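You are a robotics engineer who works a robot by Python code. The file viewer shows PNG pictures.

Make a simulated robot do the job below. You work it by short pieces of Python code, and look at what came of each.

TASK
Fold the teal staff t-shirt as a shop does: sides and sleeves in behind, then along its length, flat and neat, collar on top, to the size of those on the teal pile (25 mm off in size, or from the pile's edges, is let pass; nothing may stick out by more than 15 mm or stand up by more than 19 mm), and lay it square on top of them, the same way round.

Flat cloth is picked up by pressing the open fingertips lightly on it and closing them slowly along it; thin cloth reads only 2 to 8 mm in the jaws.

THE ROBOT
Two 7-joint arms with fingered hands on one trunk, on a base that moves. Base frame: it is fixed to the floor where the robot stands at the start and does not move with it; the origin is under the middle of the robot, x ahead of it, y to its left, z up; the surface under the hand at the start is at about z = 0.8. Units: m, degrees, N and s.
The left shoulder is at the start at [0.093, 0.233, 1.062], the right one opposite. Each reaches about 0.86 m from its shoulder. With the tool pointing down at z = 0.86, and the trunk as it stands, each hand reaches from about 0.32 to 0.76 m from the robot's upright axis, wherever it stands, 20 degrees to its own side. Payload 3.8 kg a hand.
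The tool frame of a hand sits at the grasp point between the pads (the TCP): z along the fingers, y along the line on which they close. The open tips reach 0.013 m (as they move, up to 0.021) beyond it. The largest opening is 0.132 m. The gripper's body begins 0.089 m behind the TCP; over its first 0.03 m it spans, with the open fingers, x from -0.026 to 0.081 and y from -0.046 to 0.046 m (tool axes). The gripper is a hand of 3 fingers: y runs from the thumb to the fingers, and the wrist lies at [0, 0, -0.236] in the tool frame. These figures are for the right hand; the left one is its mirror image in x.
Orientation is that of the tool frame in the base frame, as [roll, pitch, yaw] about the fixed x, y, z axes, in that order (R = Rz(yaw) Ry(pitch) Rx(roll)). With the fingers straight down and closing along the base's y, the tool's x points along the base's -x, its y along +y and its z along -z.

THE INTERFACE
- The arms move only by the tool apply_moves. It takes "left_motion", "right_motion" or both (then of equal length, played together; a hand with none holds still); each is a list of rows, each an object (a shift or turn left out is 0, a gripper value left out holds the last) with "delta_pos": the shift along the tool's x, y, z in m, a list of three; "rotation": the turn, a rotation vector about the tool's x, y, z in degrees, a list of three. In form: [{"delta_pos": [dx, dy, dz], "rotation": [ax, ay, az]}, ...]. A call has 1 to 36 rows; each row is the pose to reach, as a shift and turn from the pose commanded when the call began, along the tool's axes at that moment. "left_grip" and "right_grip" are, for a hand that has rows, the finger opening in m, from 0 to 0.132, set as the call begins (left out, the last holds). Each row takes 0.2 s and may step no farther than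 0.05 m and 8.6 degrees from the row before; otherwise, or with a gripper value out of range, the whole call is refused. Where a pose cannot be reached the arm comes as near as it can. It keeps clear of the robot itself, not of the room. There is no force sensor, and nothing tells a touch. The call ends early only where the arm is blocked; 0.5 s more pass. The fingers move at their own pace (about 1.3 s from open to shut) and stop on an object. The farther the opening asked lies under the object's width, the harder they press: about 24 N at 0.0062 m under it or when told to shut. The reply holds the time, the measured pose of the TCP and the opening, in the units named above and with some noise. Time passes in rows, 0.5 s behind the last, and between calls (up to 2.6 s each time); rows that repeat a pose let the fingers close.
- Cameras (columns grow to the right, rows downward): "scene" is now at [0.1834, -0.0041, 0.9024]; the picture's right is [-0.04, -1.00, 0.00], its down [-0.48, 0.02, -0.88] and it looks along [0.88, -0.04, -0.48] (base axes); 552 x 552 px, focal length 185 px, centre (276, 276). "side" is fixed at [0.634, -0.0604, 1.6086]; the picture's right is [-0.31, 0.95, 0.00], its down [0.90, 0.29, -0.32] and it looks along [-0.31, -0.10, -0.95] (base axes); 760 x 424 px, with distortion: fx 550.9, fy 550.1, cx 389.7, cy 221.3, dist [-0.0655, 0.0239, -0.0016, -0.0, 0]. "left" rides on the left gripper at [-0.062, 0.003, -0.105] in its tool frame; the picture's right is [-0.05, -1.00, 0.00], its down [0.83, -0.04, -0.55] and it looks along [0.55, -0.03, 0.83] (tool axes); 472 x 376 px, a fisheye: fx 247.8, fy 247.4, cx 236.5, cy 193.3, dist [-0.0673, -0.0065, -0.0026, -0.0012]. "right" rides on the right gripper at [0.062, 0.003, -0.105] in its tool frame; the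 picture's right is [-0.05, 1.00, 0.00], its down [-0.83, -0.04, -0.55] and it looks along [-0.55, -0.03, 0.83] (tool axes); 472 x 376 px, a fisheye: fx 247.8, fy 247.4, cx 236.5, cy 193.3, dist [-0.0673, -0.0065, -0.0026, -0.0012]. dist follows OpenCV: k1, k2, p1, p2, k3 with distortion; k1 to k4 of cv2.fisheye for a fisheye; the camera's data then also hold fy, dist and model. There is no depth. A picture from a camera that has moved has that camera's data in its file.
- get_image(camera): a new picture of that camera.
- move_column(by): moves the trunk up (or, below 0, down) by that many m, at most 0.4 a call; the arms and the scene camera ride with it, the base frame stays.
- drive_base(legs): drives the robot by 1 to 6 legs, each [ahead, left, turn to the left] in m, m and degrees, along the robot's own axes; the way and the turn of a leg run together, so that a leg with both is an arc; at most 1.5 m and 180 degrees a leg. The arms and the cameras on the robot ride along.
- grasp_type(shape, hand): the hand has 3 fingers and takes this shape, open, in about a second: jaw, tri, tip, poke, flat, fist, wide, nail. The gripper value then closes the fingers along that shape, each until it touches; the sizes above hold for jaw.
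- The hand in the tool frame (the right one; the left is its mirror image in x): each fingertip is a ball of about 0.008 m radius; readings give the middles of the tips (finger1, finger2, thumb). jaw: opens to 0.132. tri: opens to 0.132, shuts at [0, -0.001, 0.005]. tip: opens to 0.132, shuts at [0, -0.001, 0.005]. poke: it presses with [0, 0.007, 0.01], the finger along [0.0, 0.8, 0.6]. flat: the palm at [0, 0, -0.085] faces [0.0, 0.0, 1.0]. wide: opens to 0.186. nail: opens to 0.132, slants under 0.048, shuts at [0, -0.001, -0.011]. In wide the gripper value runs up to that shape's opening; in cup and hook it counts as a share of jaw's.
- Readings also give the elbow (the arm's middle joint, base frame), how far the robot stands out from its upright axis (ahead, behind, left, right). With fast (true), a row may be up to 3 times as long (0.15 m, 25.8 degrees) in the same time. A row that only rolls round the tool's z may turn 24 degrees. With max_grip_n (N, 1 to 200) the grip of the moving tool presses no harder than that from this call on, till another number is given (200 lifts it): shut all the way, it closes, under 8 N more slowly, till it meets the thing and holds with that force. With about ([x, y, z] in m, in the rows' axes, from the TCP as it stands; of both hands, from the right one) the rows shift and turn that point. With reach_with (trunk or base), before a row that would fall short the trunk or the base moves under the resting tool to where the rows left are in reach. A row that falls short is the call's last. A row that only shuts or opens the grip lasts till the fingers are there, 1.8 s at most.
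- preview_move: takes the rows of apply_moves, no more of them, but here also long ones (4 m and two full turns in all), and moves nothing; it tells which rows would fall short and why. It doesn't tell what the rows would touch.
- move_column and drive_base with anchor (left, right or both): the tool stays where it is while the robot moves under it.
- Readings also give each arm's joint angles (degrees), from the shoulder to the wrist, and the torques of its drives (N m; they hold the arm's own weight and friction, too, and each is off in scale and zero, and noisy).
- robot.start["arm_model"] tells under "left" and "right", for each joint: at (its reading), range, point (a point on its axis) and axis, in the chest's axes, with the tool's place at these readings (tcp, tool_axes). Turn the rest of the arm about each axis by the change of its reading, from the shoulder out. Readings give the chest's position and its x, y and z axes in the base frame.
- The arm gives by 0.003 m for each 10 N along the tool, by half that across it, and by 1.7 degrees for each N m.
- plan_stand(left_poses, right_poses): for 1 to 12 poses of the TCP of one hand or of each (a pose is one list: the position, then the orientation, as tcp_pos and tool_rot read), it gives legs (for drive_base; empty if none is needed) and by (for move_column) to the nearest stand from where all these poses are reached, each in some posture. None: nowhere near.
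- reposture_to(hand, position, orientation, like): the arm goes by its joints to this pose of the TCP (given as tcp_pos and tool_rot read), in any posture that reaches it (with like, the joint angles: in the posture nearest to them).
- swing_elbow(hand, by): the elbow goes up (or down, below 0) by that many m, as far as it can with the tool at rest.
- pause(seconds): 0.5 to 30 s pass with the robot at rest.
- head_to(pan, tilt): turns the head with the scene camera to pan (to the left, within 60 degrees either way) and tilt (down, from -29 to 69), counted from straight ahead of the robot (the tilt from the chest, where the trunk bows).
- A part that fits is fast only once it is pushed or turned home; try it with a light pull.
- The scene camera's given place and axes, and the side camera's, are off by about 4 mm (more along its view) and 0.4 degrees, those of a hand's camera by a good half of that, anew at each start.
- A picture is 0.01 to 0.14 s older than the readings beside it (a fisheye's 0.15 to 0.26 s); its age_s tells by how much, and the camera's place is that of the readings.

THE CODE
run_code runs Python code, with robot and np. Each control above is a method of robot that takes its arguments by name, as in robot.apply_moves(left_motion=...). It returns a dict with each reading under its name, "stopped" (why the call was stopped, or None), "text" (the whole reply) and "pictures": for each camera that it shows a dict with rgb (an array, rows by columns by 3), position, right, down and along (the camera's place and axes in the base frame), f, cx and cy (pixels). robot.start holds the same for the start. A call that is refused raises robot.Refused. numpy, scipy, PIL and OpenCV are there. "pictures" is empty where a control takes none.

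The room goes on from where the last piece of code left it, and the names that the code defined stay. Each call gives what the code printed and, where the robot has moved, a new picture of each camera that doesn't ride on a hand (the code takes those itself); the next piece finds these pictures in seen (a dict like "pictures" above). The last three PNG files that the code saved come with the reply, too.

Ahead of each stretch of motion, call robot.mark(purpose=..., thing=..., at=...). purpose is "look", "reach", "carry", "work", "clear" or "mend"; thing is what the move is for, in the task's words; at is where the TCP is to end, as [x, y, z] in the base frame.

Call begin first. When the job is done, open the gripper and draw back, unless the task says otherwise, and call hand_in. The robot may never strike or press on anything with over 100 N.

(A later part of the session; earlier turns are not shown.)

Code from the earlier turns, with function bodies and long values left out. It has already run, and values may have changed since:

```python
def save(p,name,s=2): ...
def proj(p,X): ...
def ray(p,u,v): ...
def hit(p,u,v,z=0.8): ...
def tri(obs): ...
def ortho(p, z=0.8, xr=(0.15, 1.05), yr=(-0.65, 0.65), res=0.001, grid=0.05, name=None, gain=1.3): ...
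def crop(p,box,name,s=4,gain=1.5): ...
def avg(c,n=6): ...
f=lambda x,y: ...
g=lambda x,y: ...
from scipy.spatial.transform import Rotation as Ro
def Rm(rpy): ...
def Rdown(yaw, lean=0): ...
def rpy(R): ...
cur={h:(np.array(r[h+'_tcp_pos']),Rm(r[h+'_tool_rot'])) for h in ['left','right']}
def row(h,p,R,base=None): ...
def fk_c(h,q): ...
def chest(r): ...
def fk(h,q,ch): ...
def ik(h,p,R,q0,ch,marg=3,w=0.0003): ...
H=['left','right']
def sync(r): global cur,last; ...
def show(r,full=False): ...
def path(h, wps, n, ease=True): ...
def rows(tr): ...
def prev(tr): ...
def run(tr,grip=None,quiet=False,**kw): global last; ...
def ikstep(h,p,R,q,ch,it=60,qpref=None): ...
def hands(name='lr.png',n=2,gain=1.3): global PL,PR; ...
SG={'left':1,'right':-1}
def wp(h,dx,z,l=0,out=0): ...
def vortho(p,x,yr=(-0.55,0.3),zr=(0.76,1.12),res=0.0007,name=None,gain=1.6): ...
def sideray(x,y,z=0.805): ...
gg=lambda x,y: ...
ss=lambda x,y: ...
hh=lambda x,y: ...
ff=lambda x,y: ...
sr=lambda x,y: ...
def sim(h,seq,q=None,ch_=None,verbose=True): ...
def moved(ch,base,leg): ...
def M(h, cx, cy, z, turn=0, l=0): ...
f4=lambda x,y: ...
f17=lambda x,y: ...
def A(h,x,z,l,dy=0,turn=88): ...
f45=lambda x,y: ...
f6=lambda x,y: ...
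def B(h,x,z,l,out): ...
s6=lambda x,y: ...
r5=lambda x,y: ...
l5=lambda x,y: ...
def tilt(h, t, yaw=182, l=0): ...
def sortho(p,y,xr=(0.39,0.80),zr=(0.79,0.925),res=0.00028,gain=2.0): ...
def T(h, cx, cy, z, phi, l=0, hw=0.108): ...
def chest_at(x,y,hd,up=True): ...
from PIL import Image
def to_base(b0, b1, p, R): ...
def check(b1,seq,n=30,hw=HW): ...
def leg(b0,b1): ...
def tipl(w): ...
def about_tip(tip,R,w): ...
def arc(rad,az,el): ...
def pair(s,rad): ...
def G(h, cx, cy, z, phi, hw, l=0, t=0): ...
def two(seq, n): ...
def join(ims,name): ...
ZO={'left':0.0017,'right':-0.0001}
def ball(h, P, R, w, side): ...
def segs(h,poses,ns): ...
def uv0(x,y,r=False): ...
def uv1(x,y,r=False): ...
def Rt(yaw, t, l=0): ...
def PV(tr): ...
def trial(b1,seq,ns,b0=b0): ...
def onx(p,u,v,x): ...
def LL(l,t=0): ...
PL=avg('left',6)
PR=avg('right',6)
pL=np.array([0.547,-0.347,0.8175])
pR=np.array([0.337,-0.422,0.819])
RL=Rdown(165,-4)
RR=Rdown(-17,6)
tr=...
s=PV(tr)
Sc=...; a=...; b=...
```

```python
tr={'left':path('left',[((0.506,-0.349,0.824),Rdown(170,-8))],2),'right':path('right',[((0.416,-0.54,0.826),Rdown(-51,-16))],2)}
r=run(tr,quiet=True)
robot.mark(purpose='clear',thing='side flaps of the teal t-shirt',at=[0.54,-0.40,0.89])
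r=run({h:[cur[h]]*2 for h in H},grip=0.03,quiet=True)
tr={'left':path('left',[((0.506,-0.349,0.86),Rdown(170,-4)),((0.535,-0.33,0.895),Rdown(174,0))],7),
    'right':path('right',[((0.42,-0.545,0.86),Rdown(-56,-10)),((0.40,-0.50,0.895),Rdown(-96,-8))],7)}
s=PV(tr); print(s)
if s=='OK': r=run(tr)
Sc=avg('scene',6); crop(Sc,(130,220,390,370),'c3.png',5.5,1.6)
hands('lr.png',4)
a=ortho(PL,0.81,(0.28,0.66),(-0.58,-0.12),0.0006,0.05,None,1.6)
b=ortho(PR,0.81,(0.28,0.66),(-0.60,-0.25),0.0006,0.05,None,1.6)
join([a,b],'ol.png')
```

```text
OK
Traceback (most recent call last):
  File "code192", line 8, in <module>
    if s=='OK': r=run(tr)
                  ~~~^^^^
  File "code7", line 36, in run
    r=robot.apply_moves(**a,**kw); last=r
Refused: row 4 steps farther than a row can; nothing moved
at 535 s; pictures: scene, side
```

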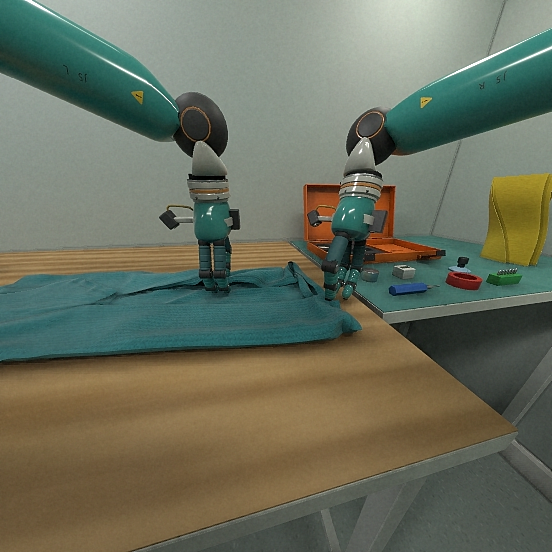

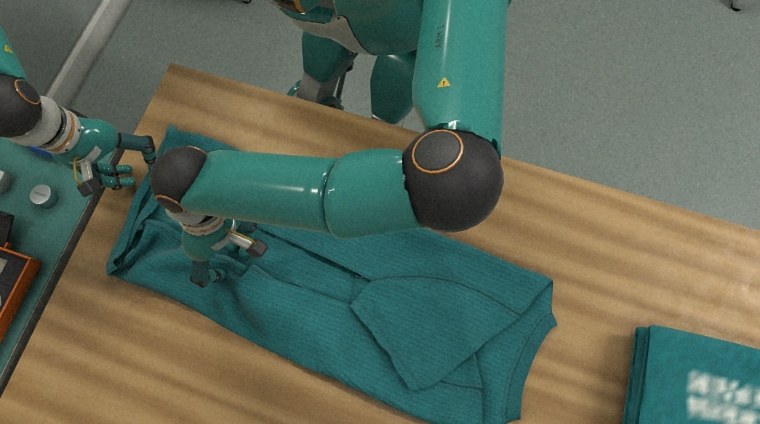

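```python
def okrows(tr):
    for h in tr:
        p=[cur[h]]+tr[h]
        for a,b in zip(p[:-1],p[1:]):
            if np.linalg.norm(a[0]-b[0])>0.048 or np.degrees(Ro.from_matrix(a[1].T@b[1]).magnitude())>8.3: return False
    return True
def auto(W,n=3):
    while True:
        tr={h:path(h,W[h],n) for h in W}
        if okrows(tr): return tr
        n+=1
def go(W,n=3,**kw):
    tr=auto(W,n); s=PV(tr)
    if s!='OK': print('NOT RUN:',s); return None
    return run(tr,**kw)
r=go({'left':[((0.506,-0.349,0.86),Rdown(170,-4)),((0.53,-0.33,0.895),Rdown(174,0))],
      'right':[((0.42,-0.545,0.86),Rdown(-56,-10)),((0.42,-0.50,0.895),Rdown(-96,-8))]},6)
Sc=avg('scene',6); crop(Sc,(130,220,390,370),'c3.png',5.5,1.6)
hands('lr.png',4)
a=ortho(PL,0.81,(0.28,0.66),(-0.58,-0.12),0.0006,0.05,None,1.6)
b=ortho(PR,0.81,(0.28,0.66),(-0.60,-0.25),0.0006,0.05,None,1.6)
join([a,b],'ol.png')
```

```text
t 537.6 stopped None base [-0.0198, -0.3371, -16.4] chest [0.0113, -0.3481, 1.0999]
  left [0.5301, -0.3298, 0.8953] [-180.0, -0.2, -96.1] w 0.0304 err [0.1 0.2 0.3]
     q [119.5, 62.7, -92.2, 97.8, -76.9, 78.1, 68.6] tq [15.42, 3.94, 5.16, -0.44, -0.05, 0.17, -0.04] tips [[-0.0114, 0.0233, 0.0053], [0.0119, 0.024, 0.0058], [-0.0005, -0.024, 0.004]]
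  right [0.42, -0.5003, 0.8943] [-171.9, 0.2, -5.9] w 0.0295 err [ 0.  -0.3 -0.7]
     q [120.7, 51.5, -88.9, 103.5, -75.0, 71.2, -25.2] tq [13.26, 3.33, 8.49, -0.92, -0.02, -0.03, 0.01] tips [[0.0117, 0.0234, 0.006], [-0.0127, 0.023, 0.0048], [0.0006, -0.0245, 0.0042]]
at 538 s; pictures: scene, side, c3.png, lr.png, ol.png
```

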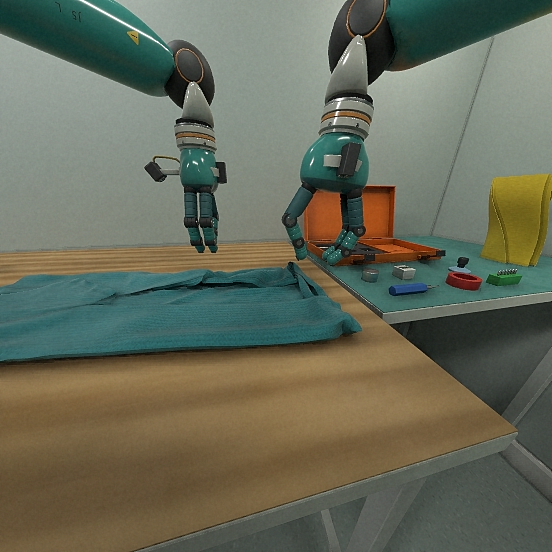

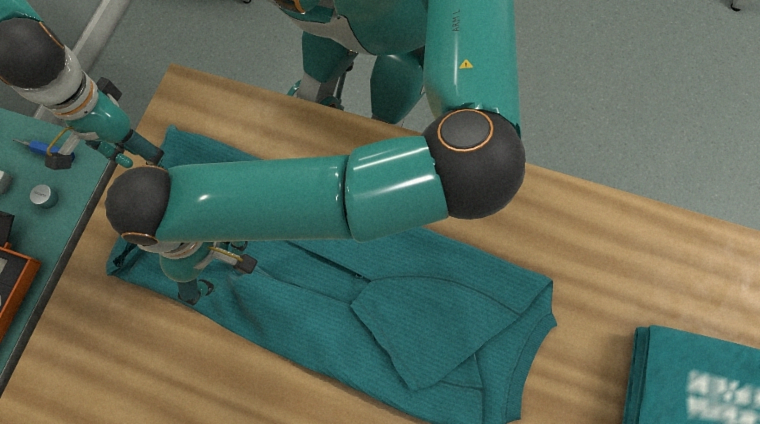

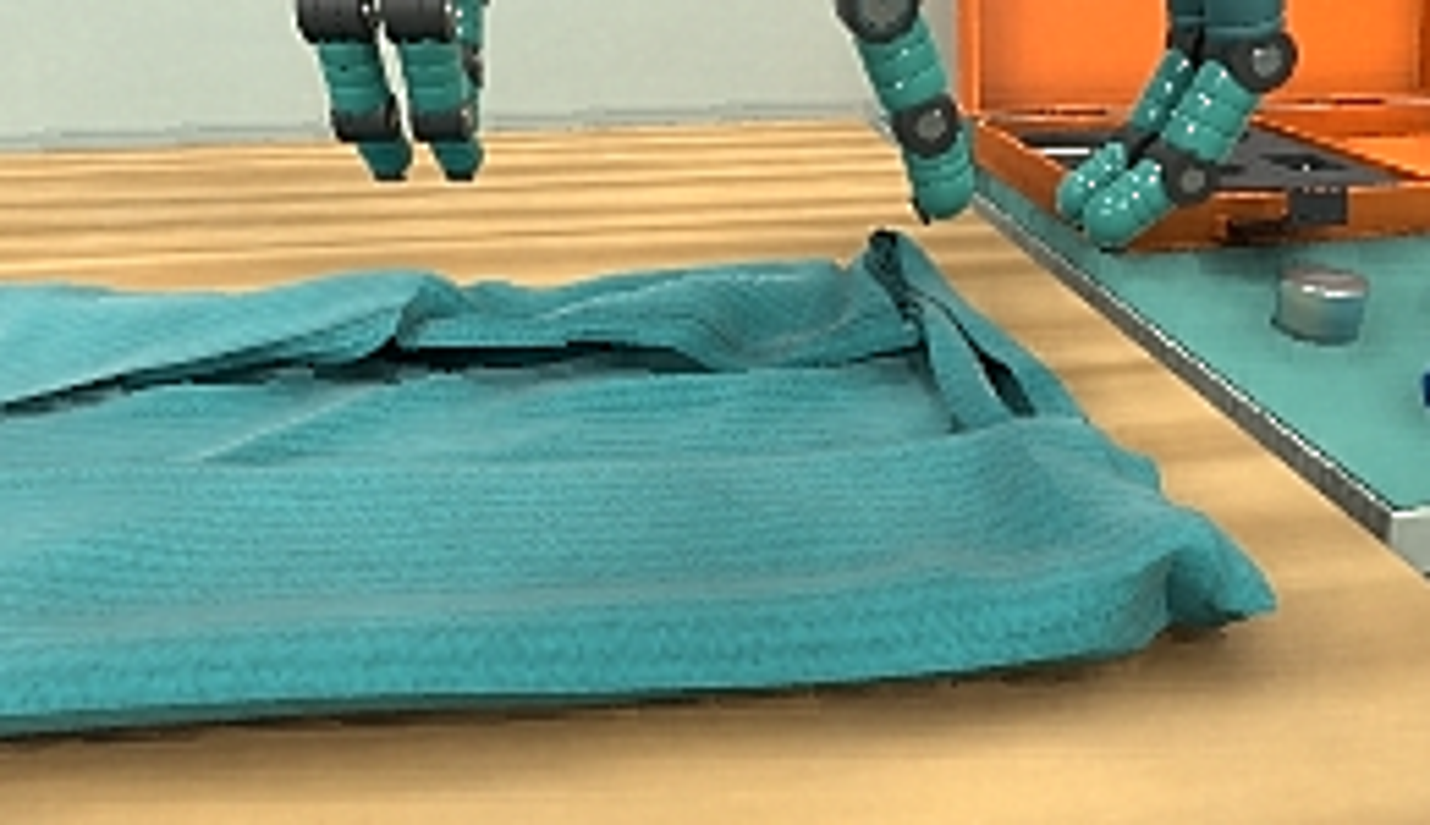

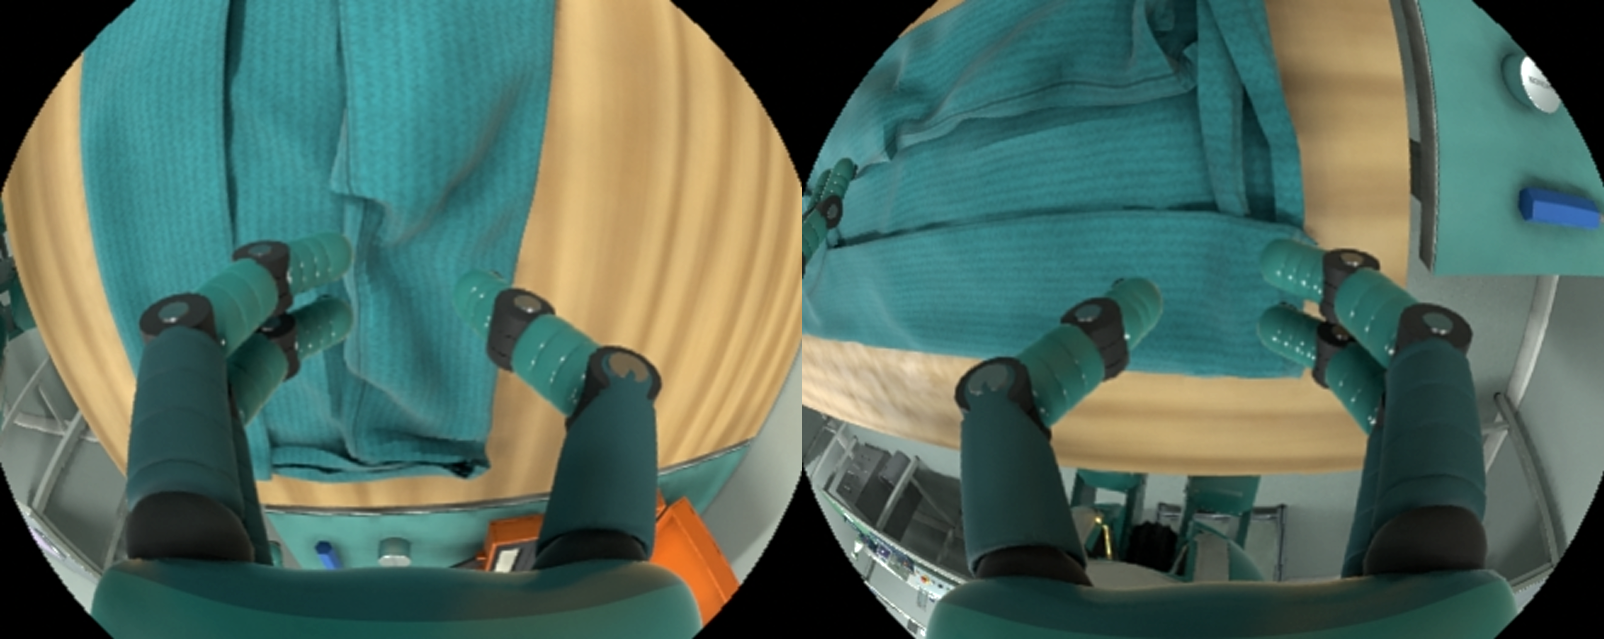

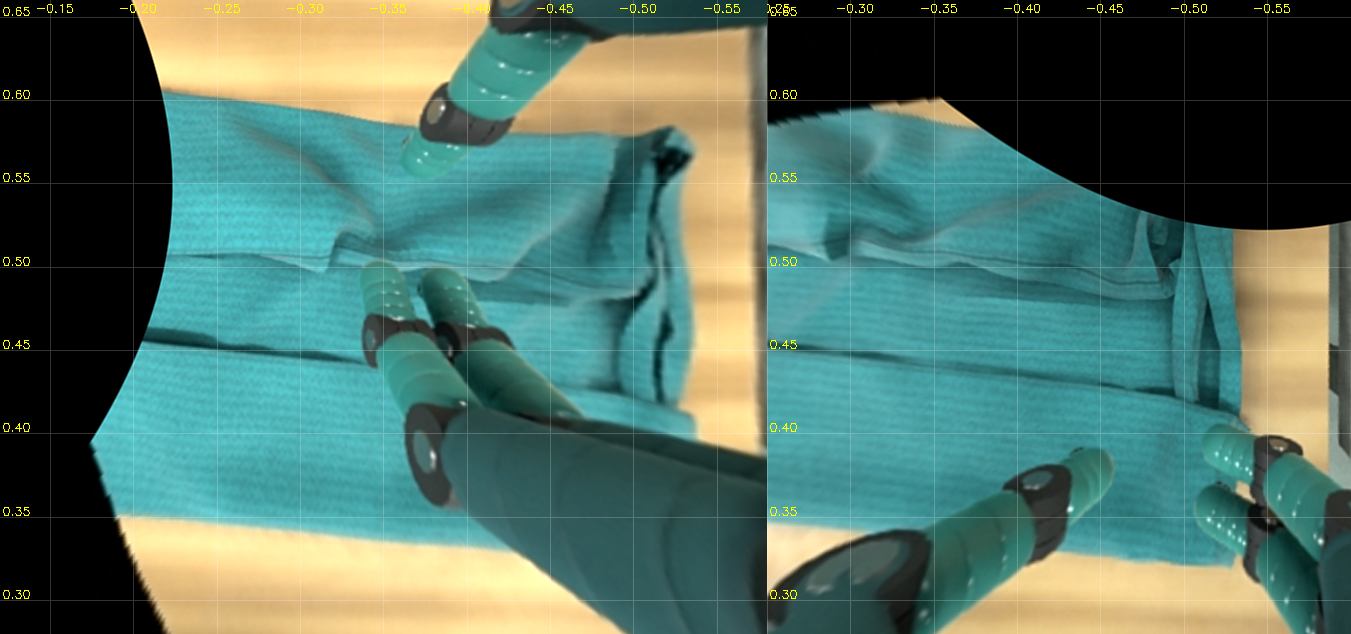

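```python
print(ZO, H, SG)
PS=avg('side',6); PC=avg('scene',6)
ortho(PS,0.81,(0.25,0.8),(-0.65,0.6),0.001,0.05,'o.png')
crop(PC,(60,130,552,420),'c.png',2.5,1.3)
hands('lr.png',3)
```

```text
{'left': 0.0017, 'right': -0.0001} ['left', 'right'] {'left': 1, 'right': -1}
at 538 s; pictures: o.png, c.png, lr.png
```

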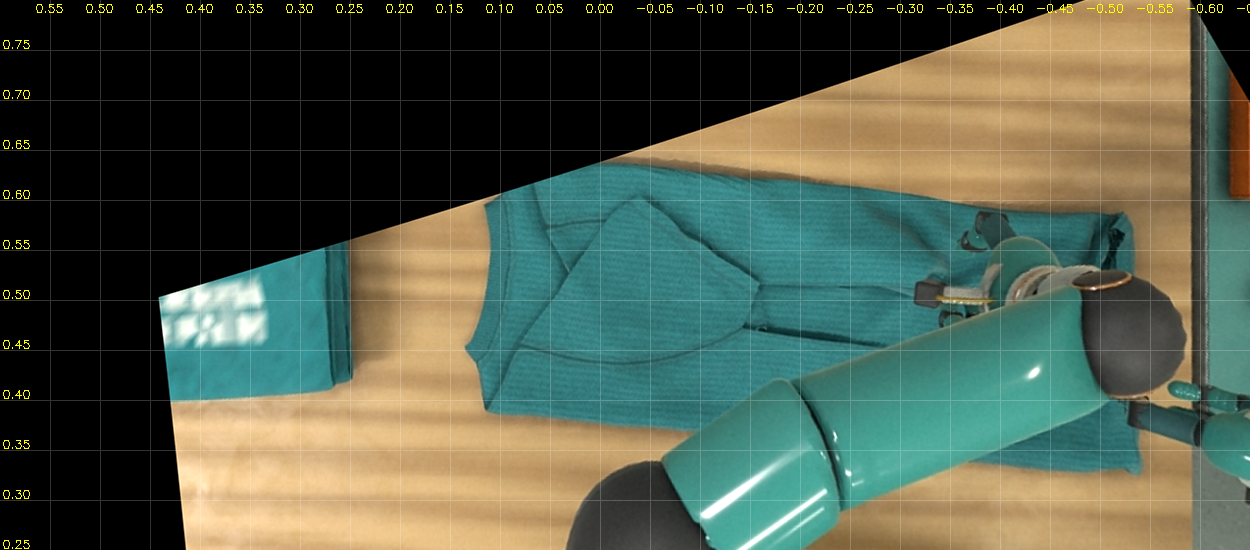

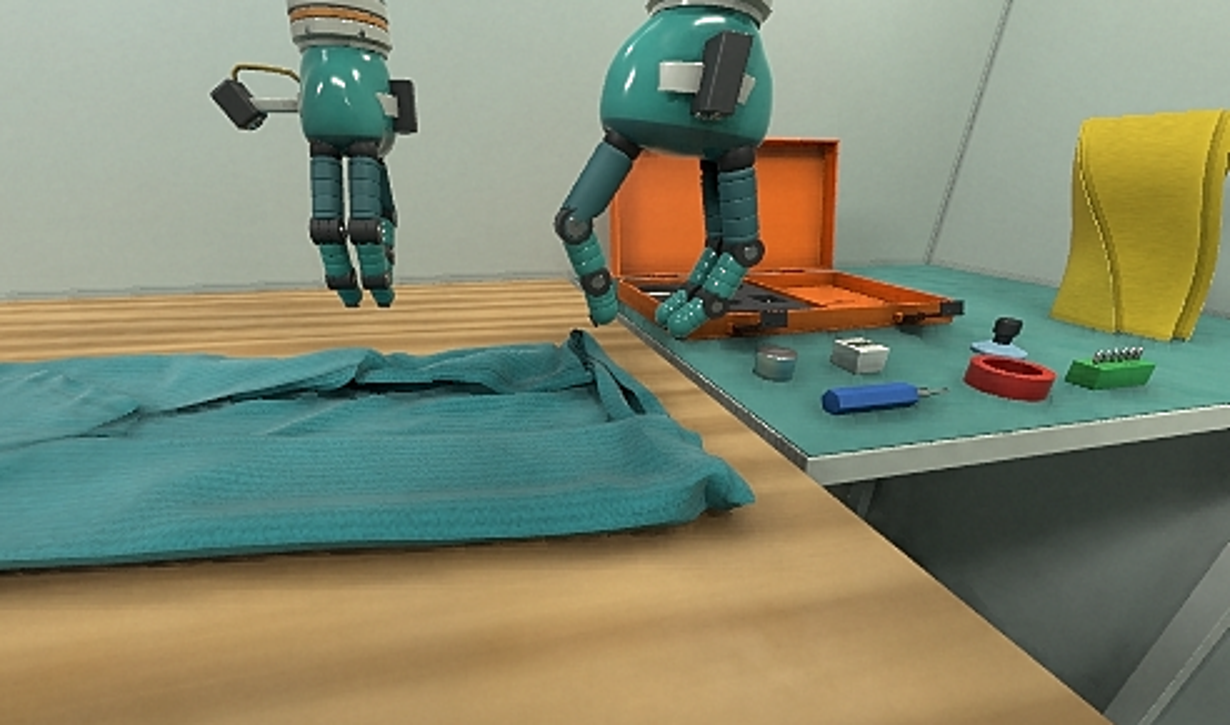

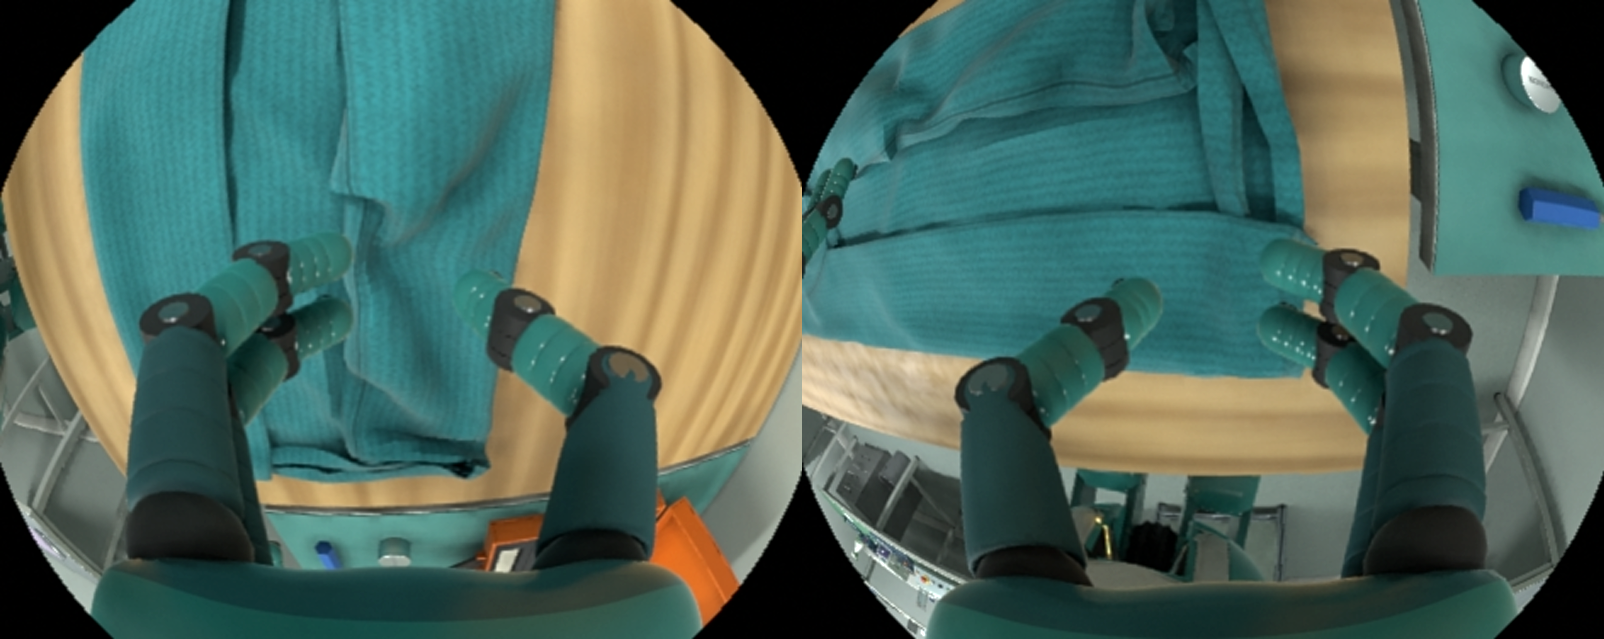

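```python
crop(PR,(130,0,330,160),'a.png',6,1.5)
crop(PC,(200,240,380,350),'b.png',7,1.4)
o1=ortho(PS,0.81,(0.42,0.64),(-0.6,-0.25),0.0004,0.02)
Image.fromarray(o1).save('o.png')
```

```text
at 538 s; pictures: a.png, b.png, o.png
```

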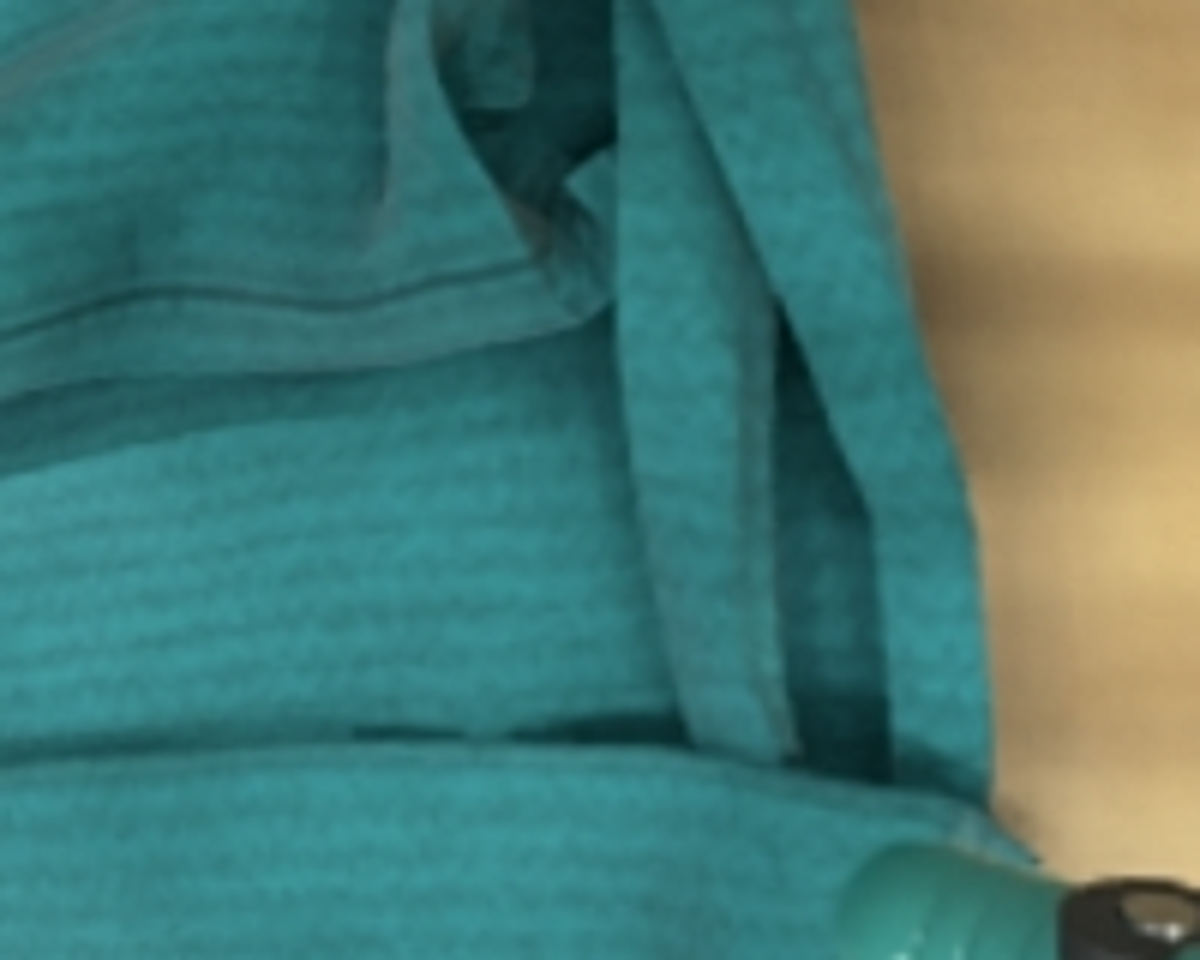

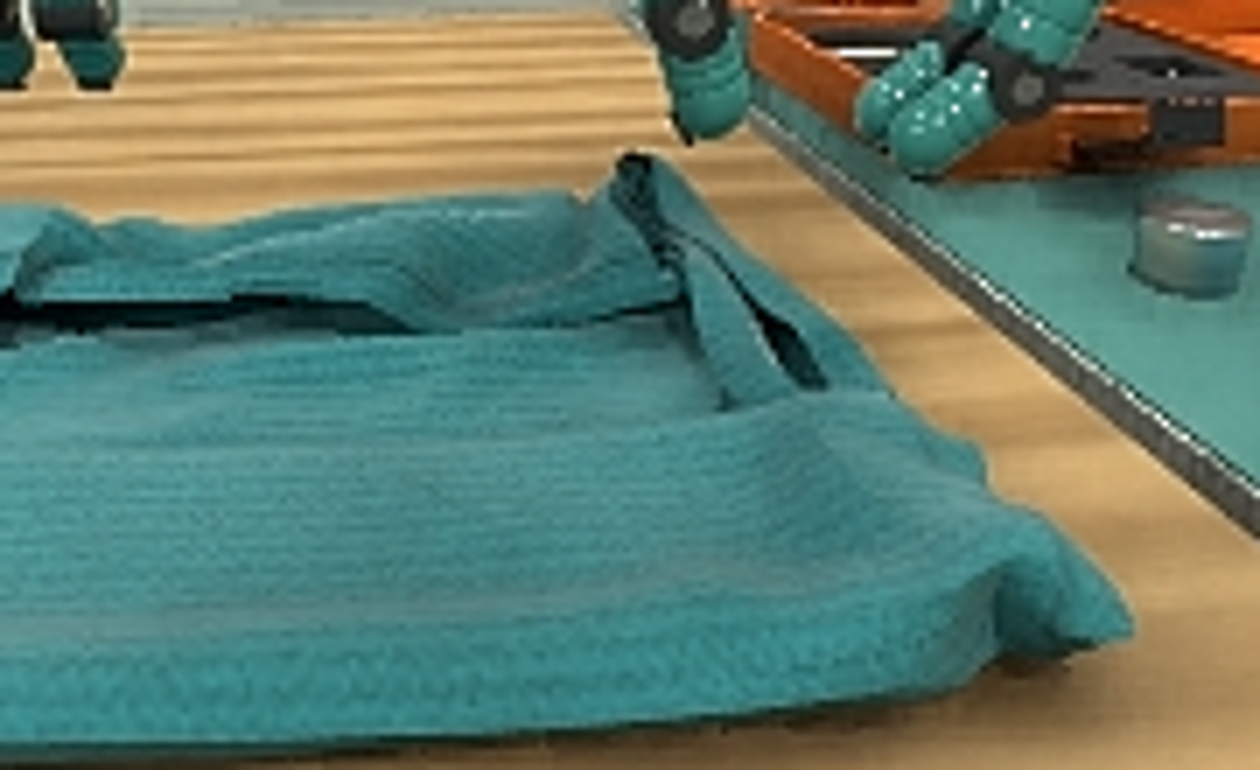

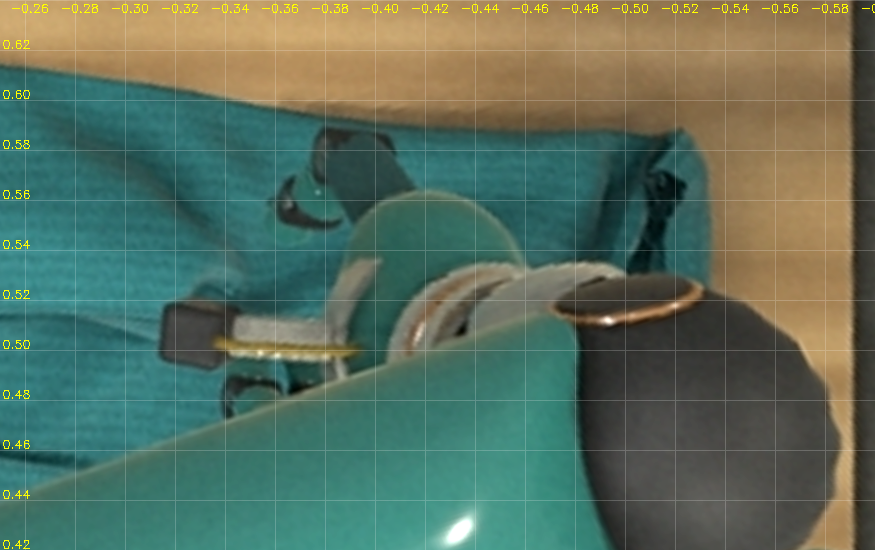

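```python
robot.mark(purpose='mend',thing='teal staff t-shirt: smooth the curled hem',at=[0.54,-0.56,0.82])
Rs=Rdown(-94,-13)
W={'left':[((0.515,-0.26,0.87),Rdown(174,0)),((0.51,-0.235,0.84),Rdown(174,0)),((0.51,-0.235,0.8172),Rdown(174,0))],
   'right':[ball('right',(0.52,-0.42,0.875),Rs,0.03,1),ball('right',(0.55,-0.375,0.85),Rs,0.03,1),ball('right',(0.55,-0.385,0.828),Rs,0.03,1)]}
r=go(W,8,grip={'left':0.115,'right':0.03})
if r:
    tr={'right':path('right',[ball('right',(0.548,-0.42,0.819),Rs,0.03,1),ball('right',(0.543,-0.49,0.818),Rs,0.03,1),ball('right',(0.541,-0.535,0.8165),Rs,0.03,1),ball('right',(0.54,-0.56,0.816),Rs,0.03,1),ball('right',(0.54,-0.585,0.83),Rs,0.03,1),ball('right',(0.53,-0.585,0.87),Rs,0.03,1)],14)}
    print(PV(tr)); r=run(tr)
    PC=avg('scene',3); crop(PC,(140,200,420,380),'b.png',4.5,1.4); hands()
```

```text
t 540.4 stopped None base [-0.0198, -0.3371, -16.4] chest [0.0105, -0.3482, 1.1011]
  left [0.5099, -0.2351, 0.8178] [179.9, -0.3, -96.1] w 0.1137 err [-0.1 -0.1  0.6]
     q [110.3, 75.7, -97.1, 109.8, -85.4, 68.2, 66.4] tq [11.38, 4.61, 4.34, 0.59, -0.13, 0.05, 0.02] tips [[-0.0117, 0.0664, 0.0056], [0.0126, 0.066, 0.0052], [-0.0001, -0.0662, 0.0041]]
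  right [0.5519, -0.3635, 0.8377] [-166.9, 0.2, -4.0] w 0.0295 err [ 0.4 -0.2 -0.4]
     q [116.2, 15.3, -86.7, 50.7, -71.8, 71.7, -45.3] tq [15.89, 4.65, 6.51, -0.92, 0.14, -0.06, -0.02] tips [[0.0117, 0.0234, 0.006], [-0.0127, 0.023, 0.0048], [0.0006, -0.0245, 0.0042]]
OK
t 543.7 stopped None base [-0.0198, -0.3371, -16.4] chest [0.0114, -0.3482, 1.0991]
  left [0.5098, -0.235, 0.8178] [179.9, -0.3, -96.0] w 0.1144 err [-0.2  0.   0.6]
     q [110.7, 76.0, -96.9, 110.1, -85.3, 68.5, 66.5] tq [11.44, 3.52, 4.1, -0.3, -0.02, 0.22, -0.11] tips [[-0.0117, 0.0664, 0.0056], [0.013, 0.0651, 0.005], [-0.0001, -0.0673, 0.0038]]
  right [0.5312, -0.5636, 0.8805] [-166.9, 0.1, -4.0] w 0.0299 err [-0.3 -0.3  0.4]
     q [114.7, 45.8, -86.3, 71.4, -69.1, 74.9, -54.8] tq [15.25, 4.74, 8.39, -1.12, 0.22, 0.1, -0.05] tips [[0.0117, 0.0223, 0.0046], [-0.0118, 0.0218, 0.005], [0.0006, -0.0245, 0.0042]]
at 544 s; pictures: scene, side, b.png, lr.png
```

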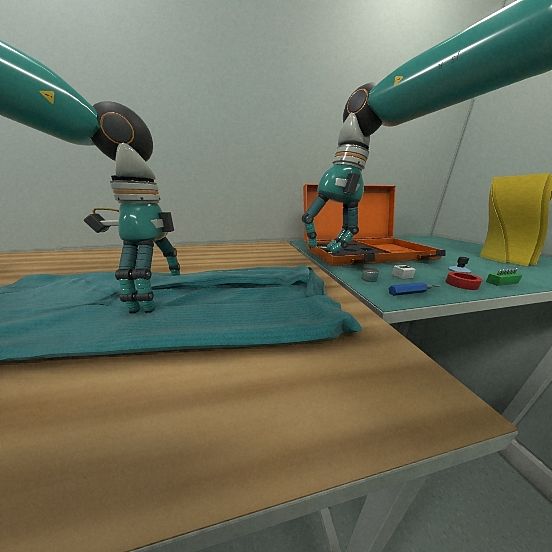

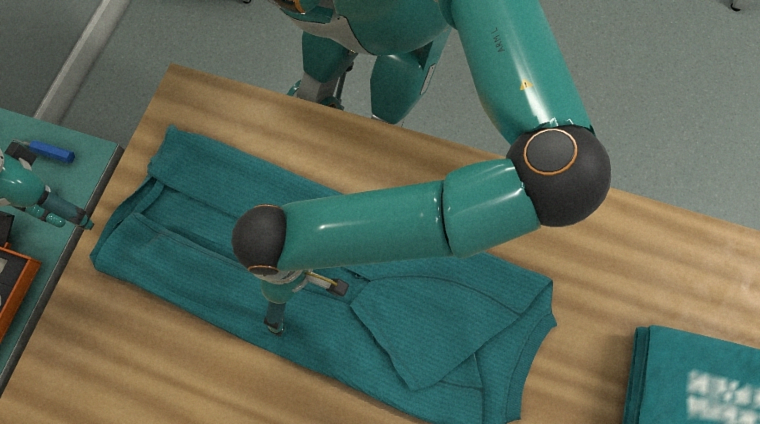

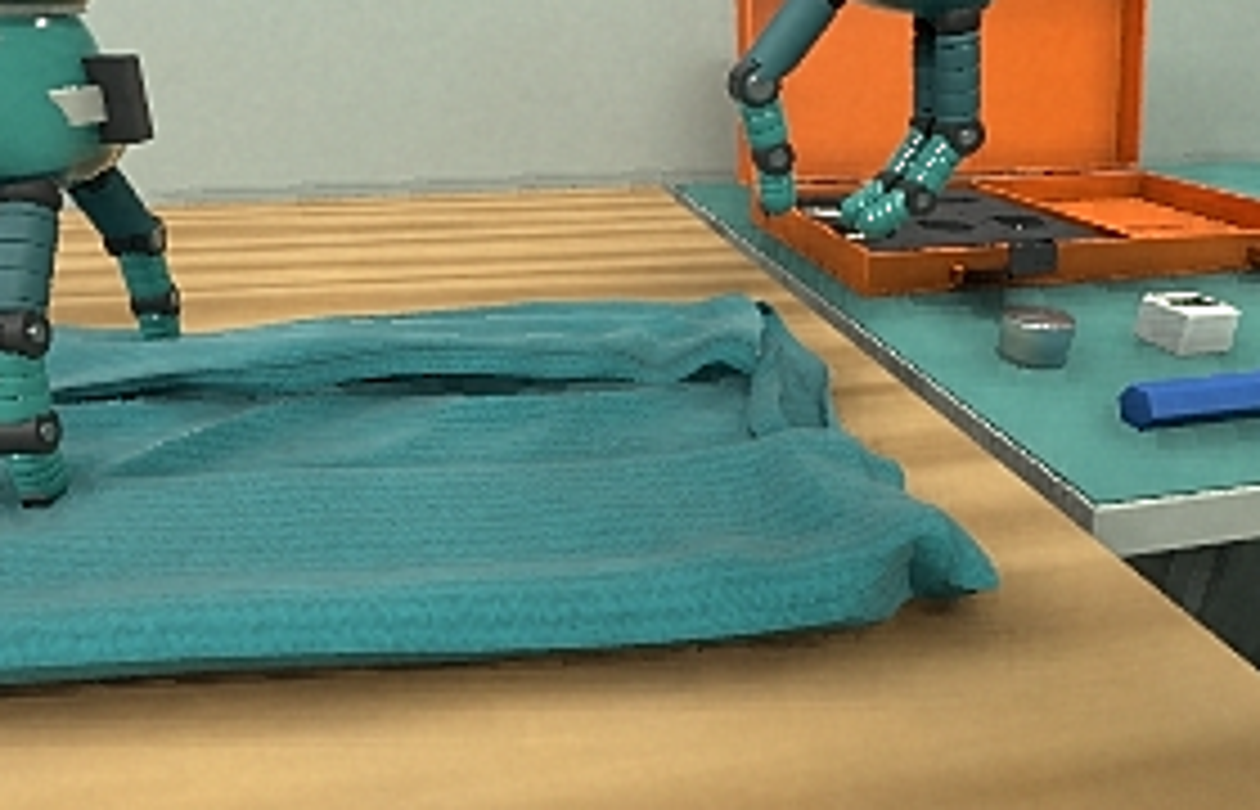

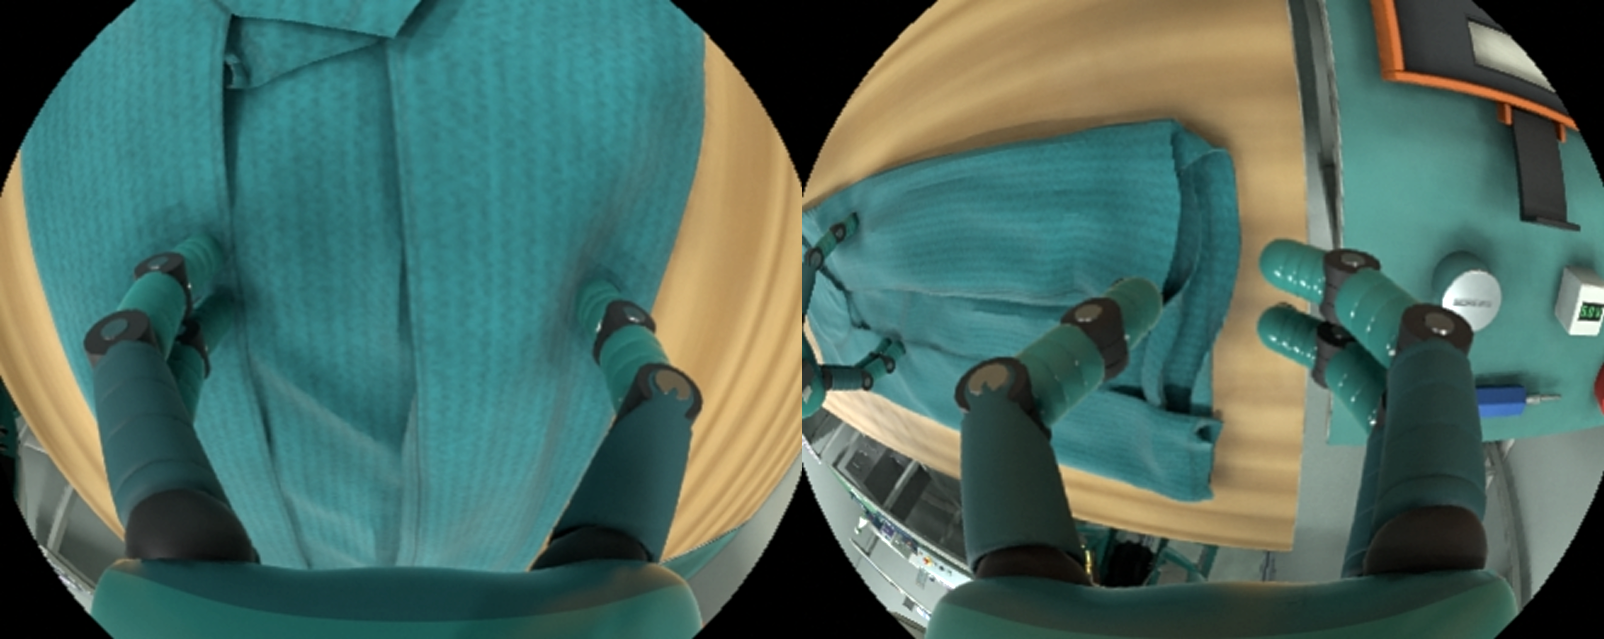

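```python
PS=avg('side',6); PR=avg('right',4)
ortho(PS,0.81,(0.29,0.63),(-0.6,-0.3),0.0004,0.02,'o.png',1.6)
crop(PR,(150,50,290,310),'a.png',4.5,1.5)
```

```text
at 544 s; pictures: o.png, a.png
```

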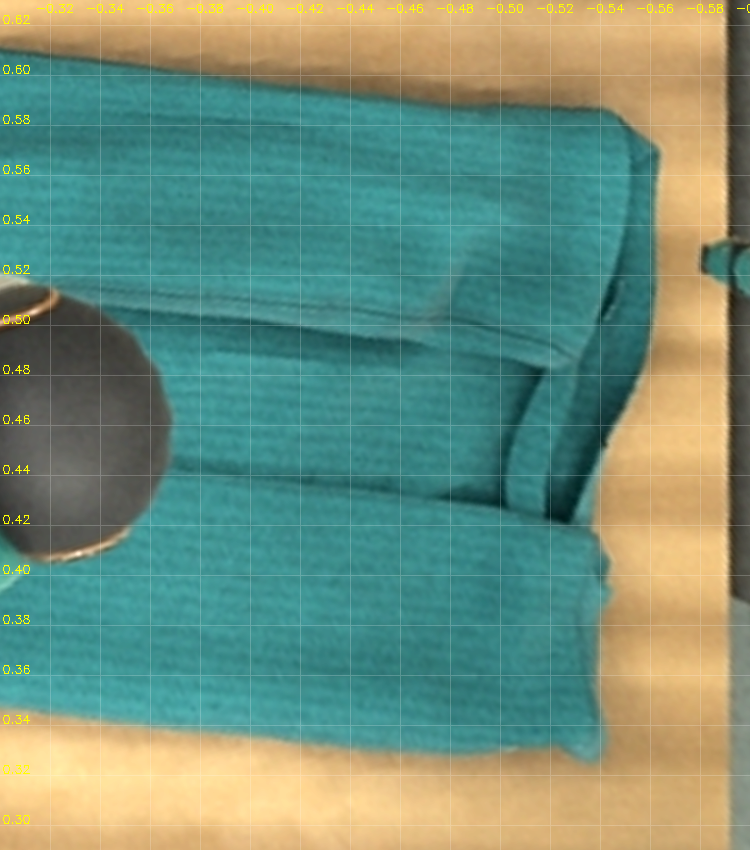

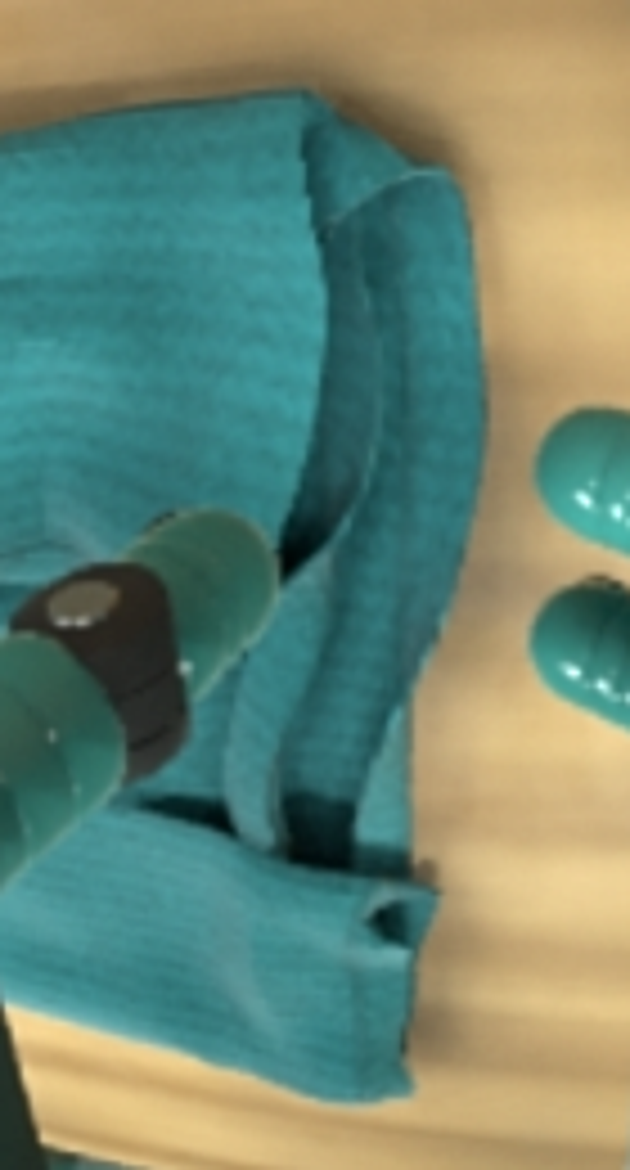

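```python
robot.mark(purpose='mend',thing='teal staff t-shirt: smooth the curled hem',at=[0.45,-0.56,0.82])
Rs=Rdown(-96,-13)
B=lambda *p: ball('right',p,Rs,0.03,1)
t1=auto({'right':[B(0.48,-0.48,0.87),B(0.466,-0.425,0.845),B(0.464,-0.435,0.822)]},7)
c0=cur['right']; cur['right']=t1['right'][-1]
t2=path('right',[B(0.46,-0.47,0.815),B(0.454,-0.53,0.8145),B(0.451,-0.562,0.814),B(0.449,-0.585,0.83),B(0.44,-0.585,0.87)],12)
cur['right']=c0
tr={'right':t1['right']+t2}; print(okrows(tr),PV(tr)); r=run(tr)
PS=avg('side',5); PR=avg('right',3);PC=avg('scene',3); crop(PC,(200,230,420,370),'b.png',5,1.4)
ortho(PS,0.81,(0.29,0.63),(-0.6,-0.3),0.0004,0.02,'o.png',1.6)
crop(PR,(100,0,330,310),'a.png',3.5,1.5)
```

```text
True OK
t 548.0 stopped None base [-0.0198, -0.3371, -16.4] chest [0.0111, -0.3482, 1.0999]
  left [0.5098, -0.235, 0.8178] [179.9, -0.3, -96.0] w 0.1148 err [-0.2  0.   0.6]
     q [110.5, 75.9, -97.0, 110.0, -85.4, 68.4, 66.5] tq [12.04, 4.61, 4.15, -0.01, 0.11, 0.23, -0.09] tips [[-0.0117, 0.0664, 0.0056], [0.0119, 0.0665, 0.0047], [-0.0001, -0.0673, 0.0038]]
  right [0.4422, -0.5639, 0.8802] [-167.0, 0.0, -5.8] w 0.0299 err [-0.1 -0.6  0.1]
     q [115.2, 59.3, -88.4, 99.1, -72.5, 68.5, -39.5] tq [12.62, 3.58, 8.48, -1.14, 0.15, -0.03, -0.1] tips [[0.0117, 0.0223, 0.0046], [-0.0118, 0.0218, 0.005], [0.0006, -0.0245, 0.0042]]
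at 548 s; pictures: scene, side, b.png, o.png, a.png
```

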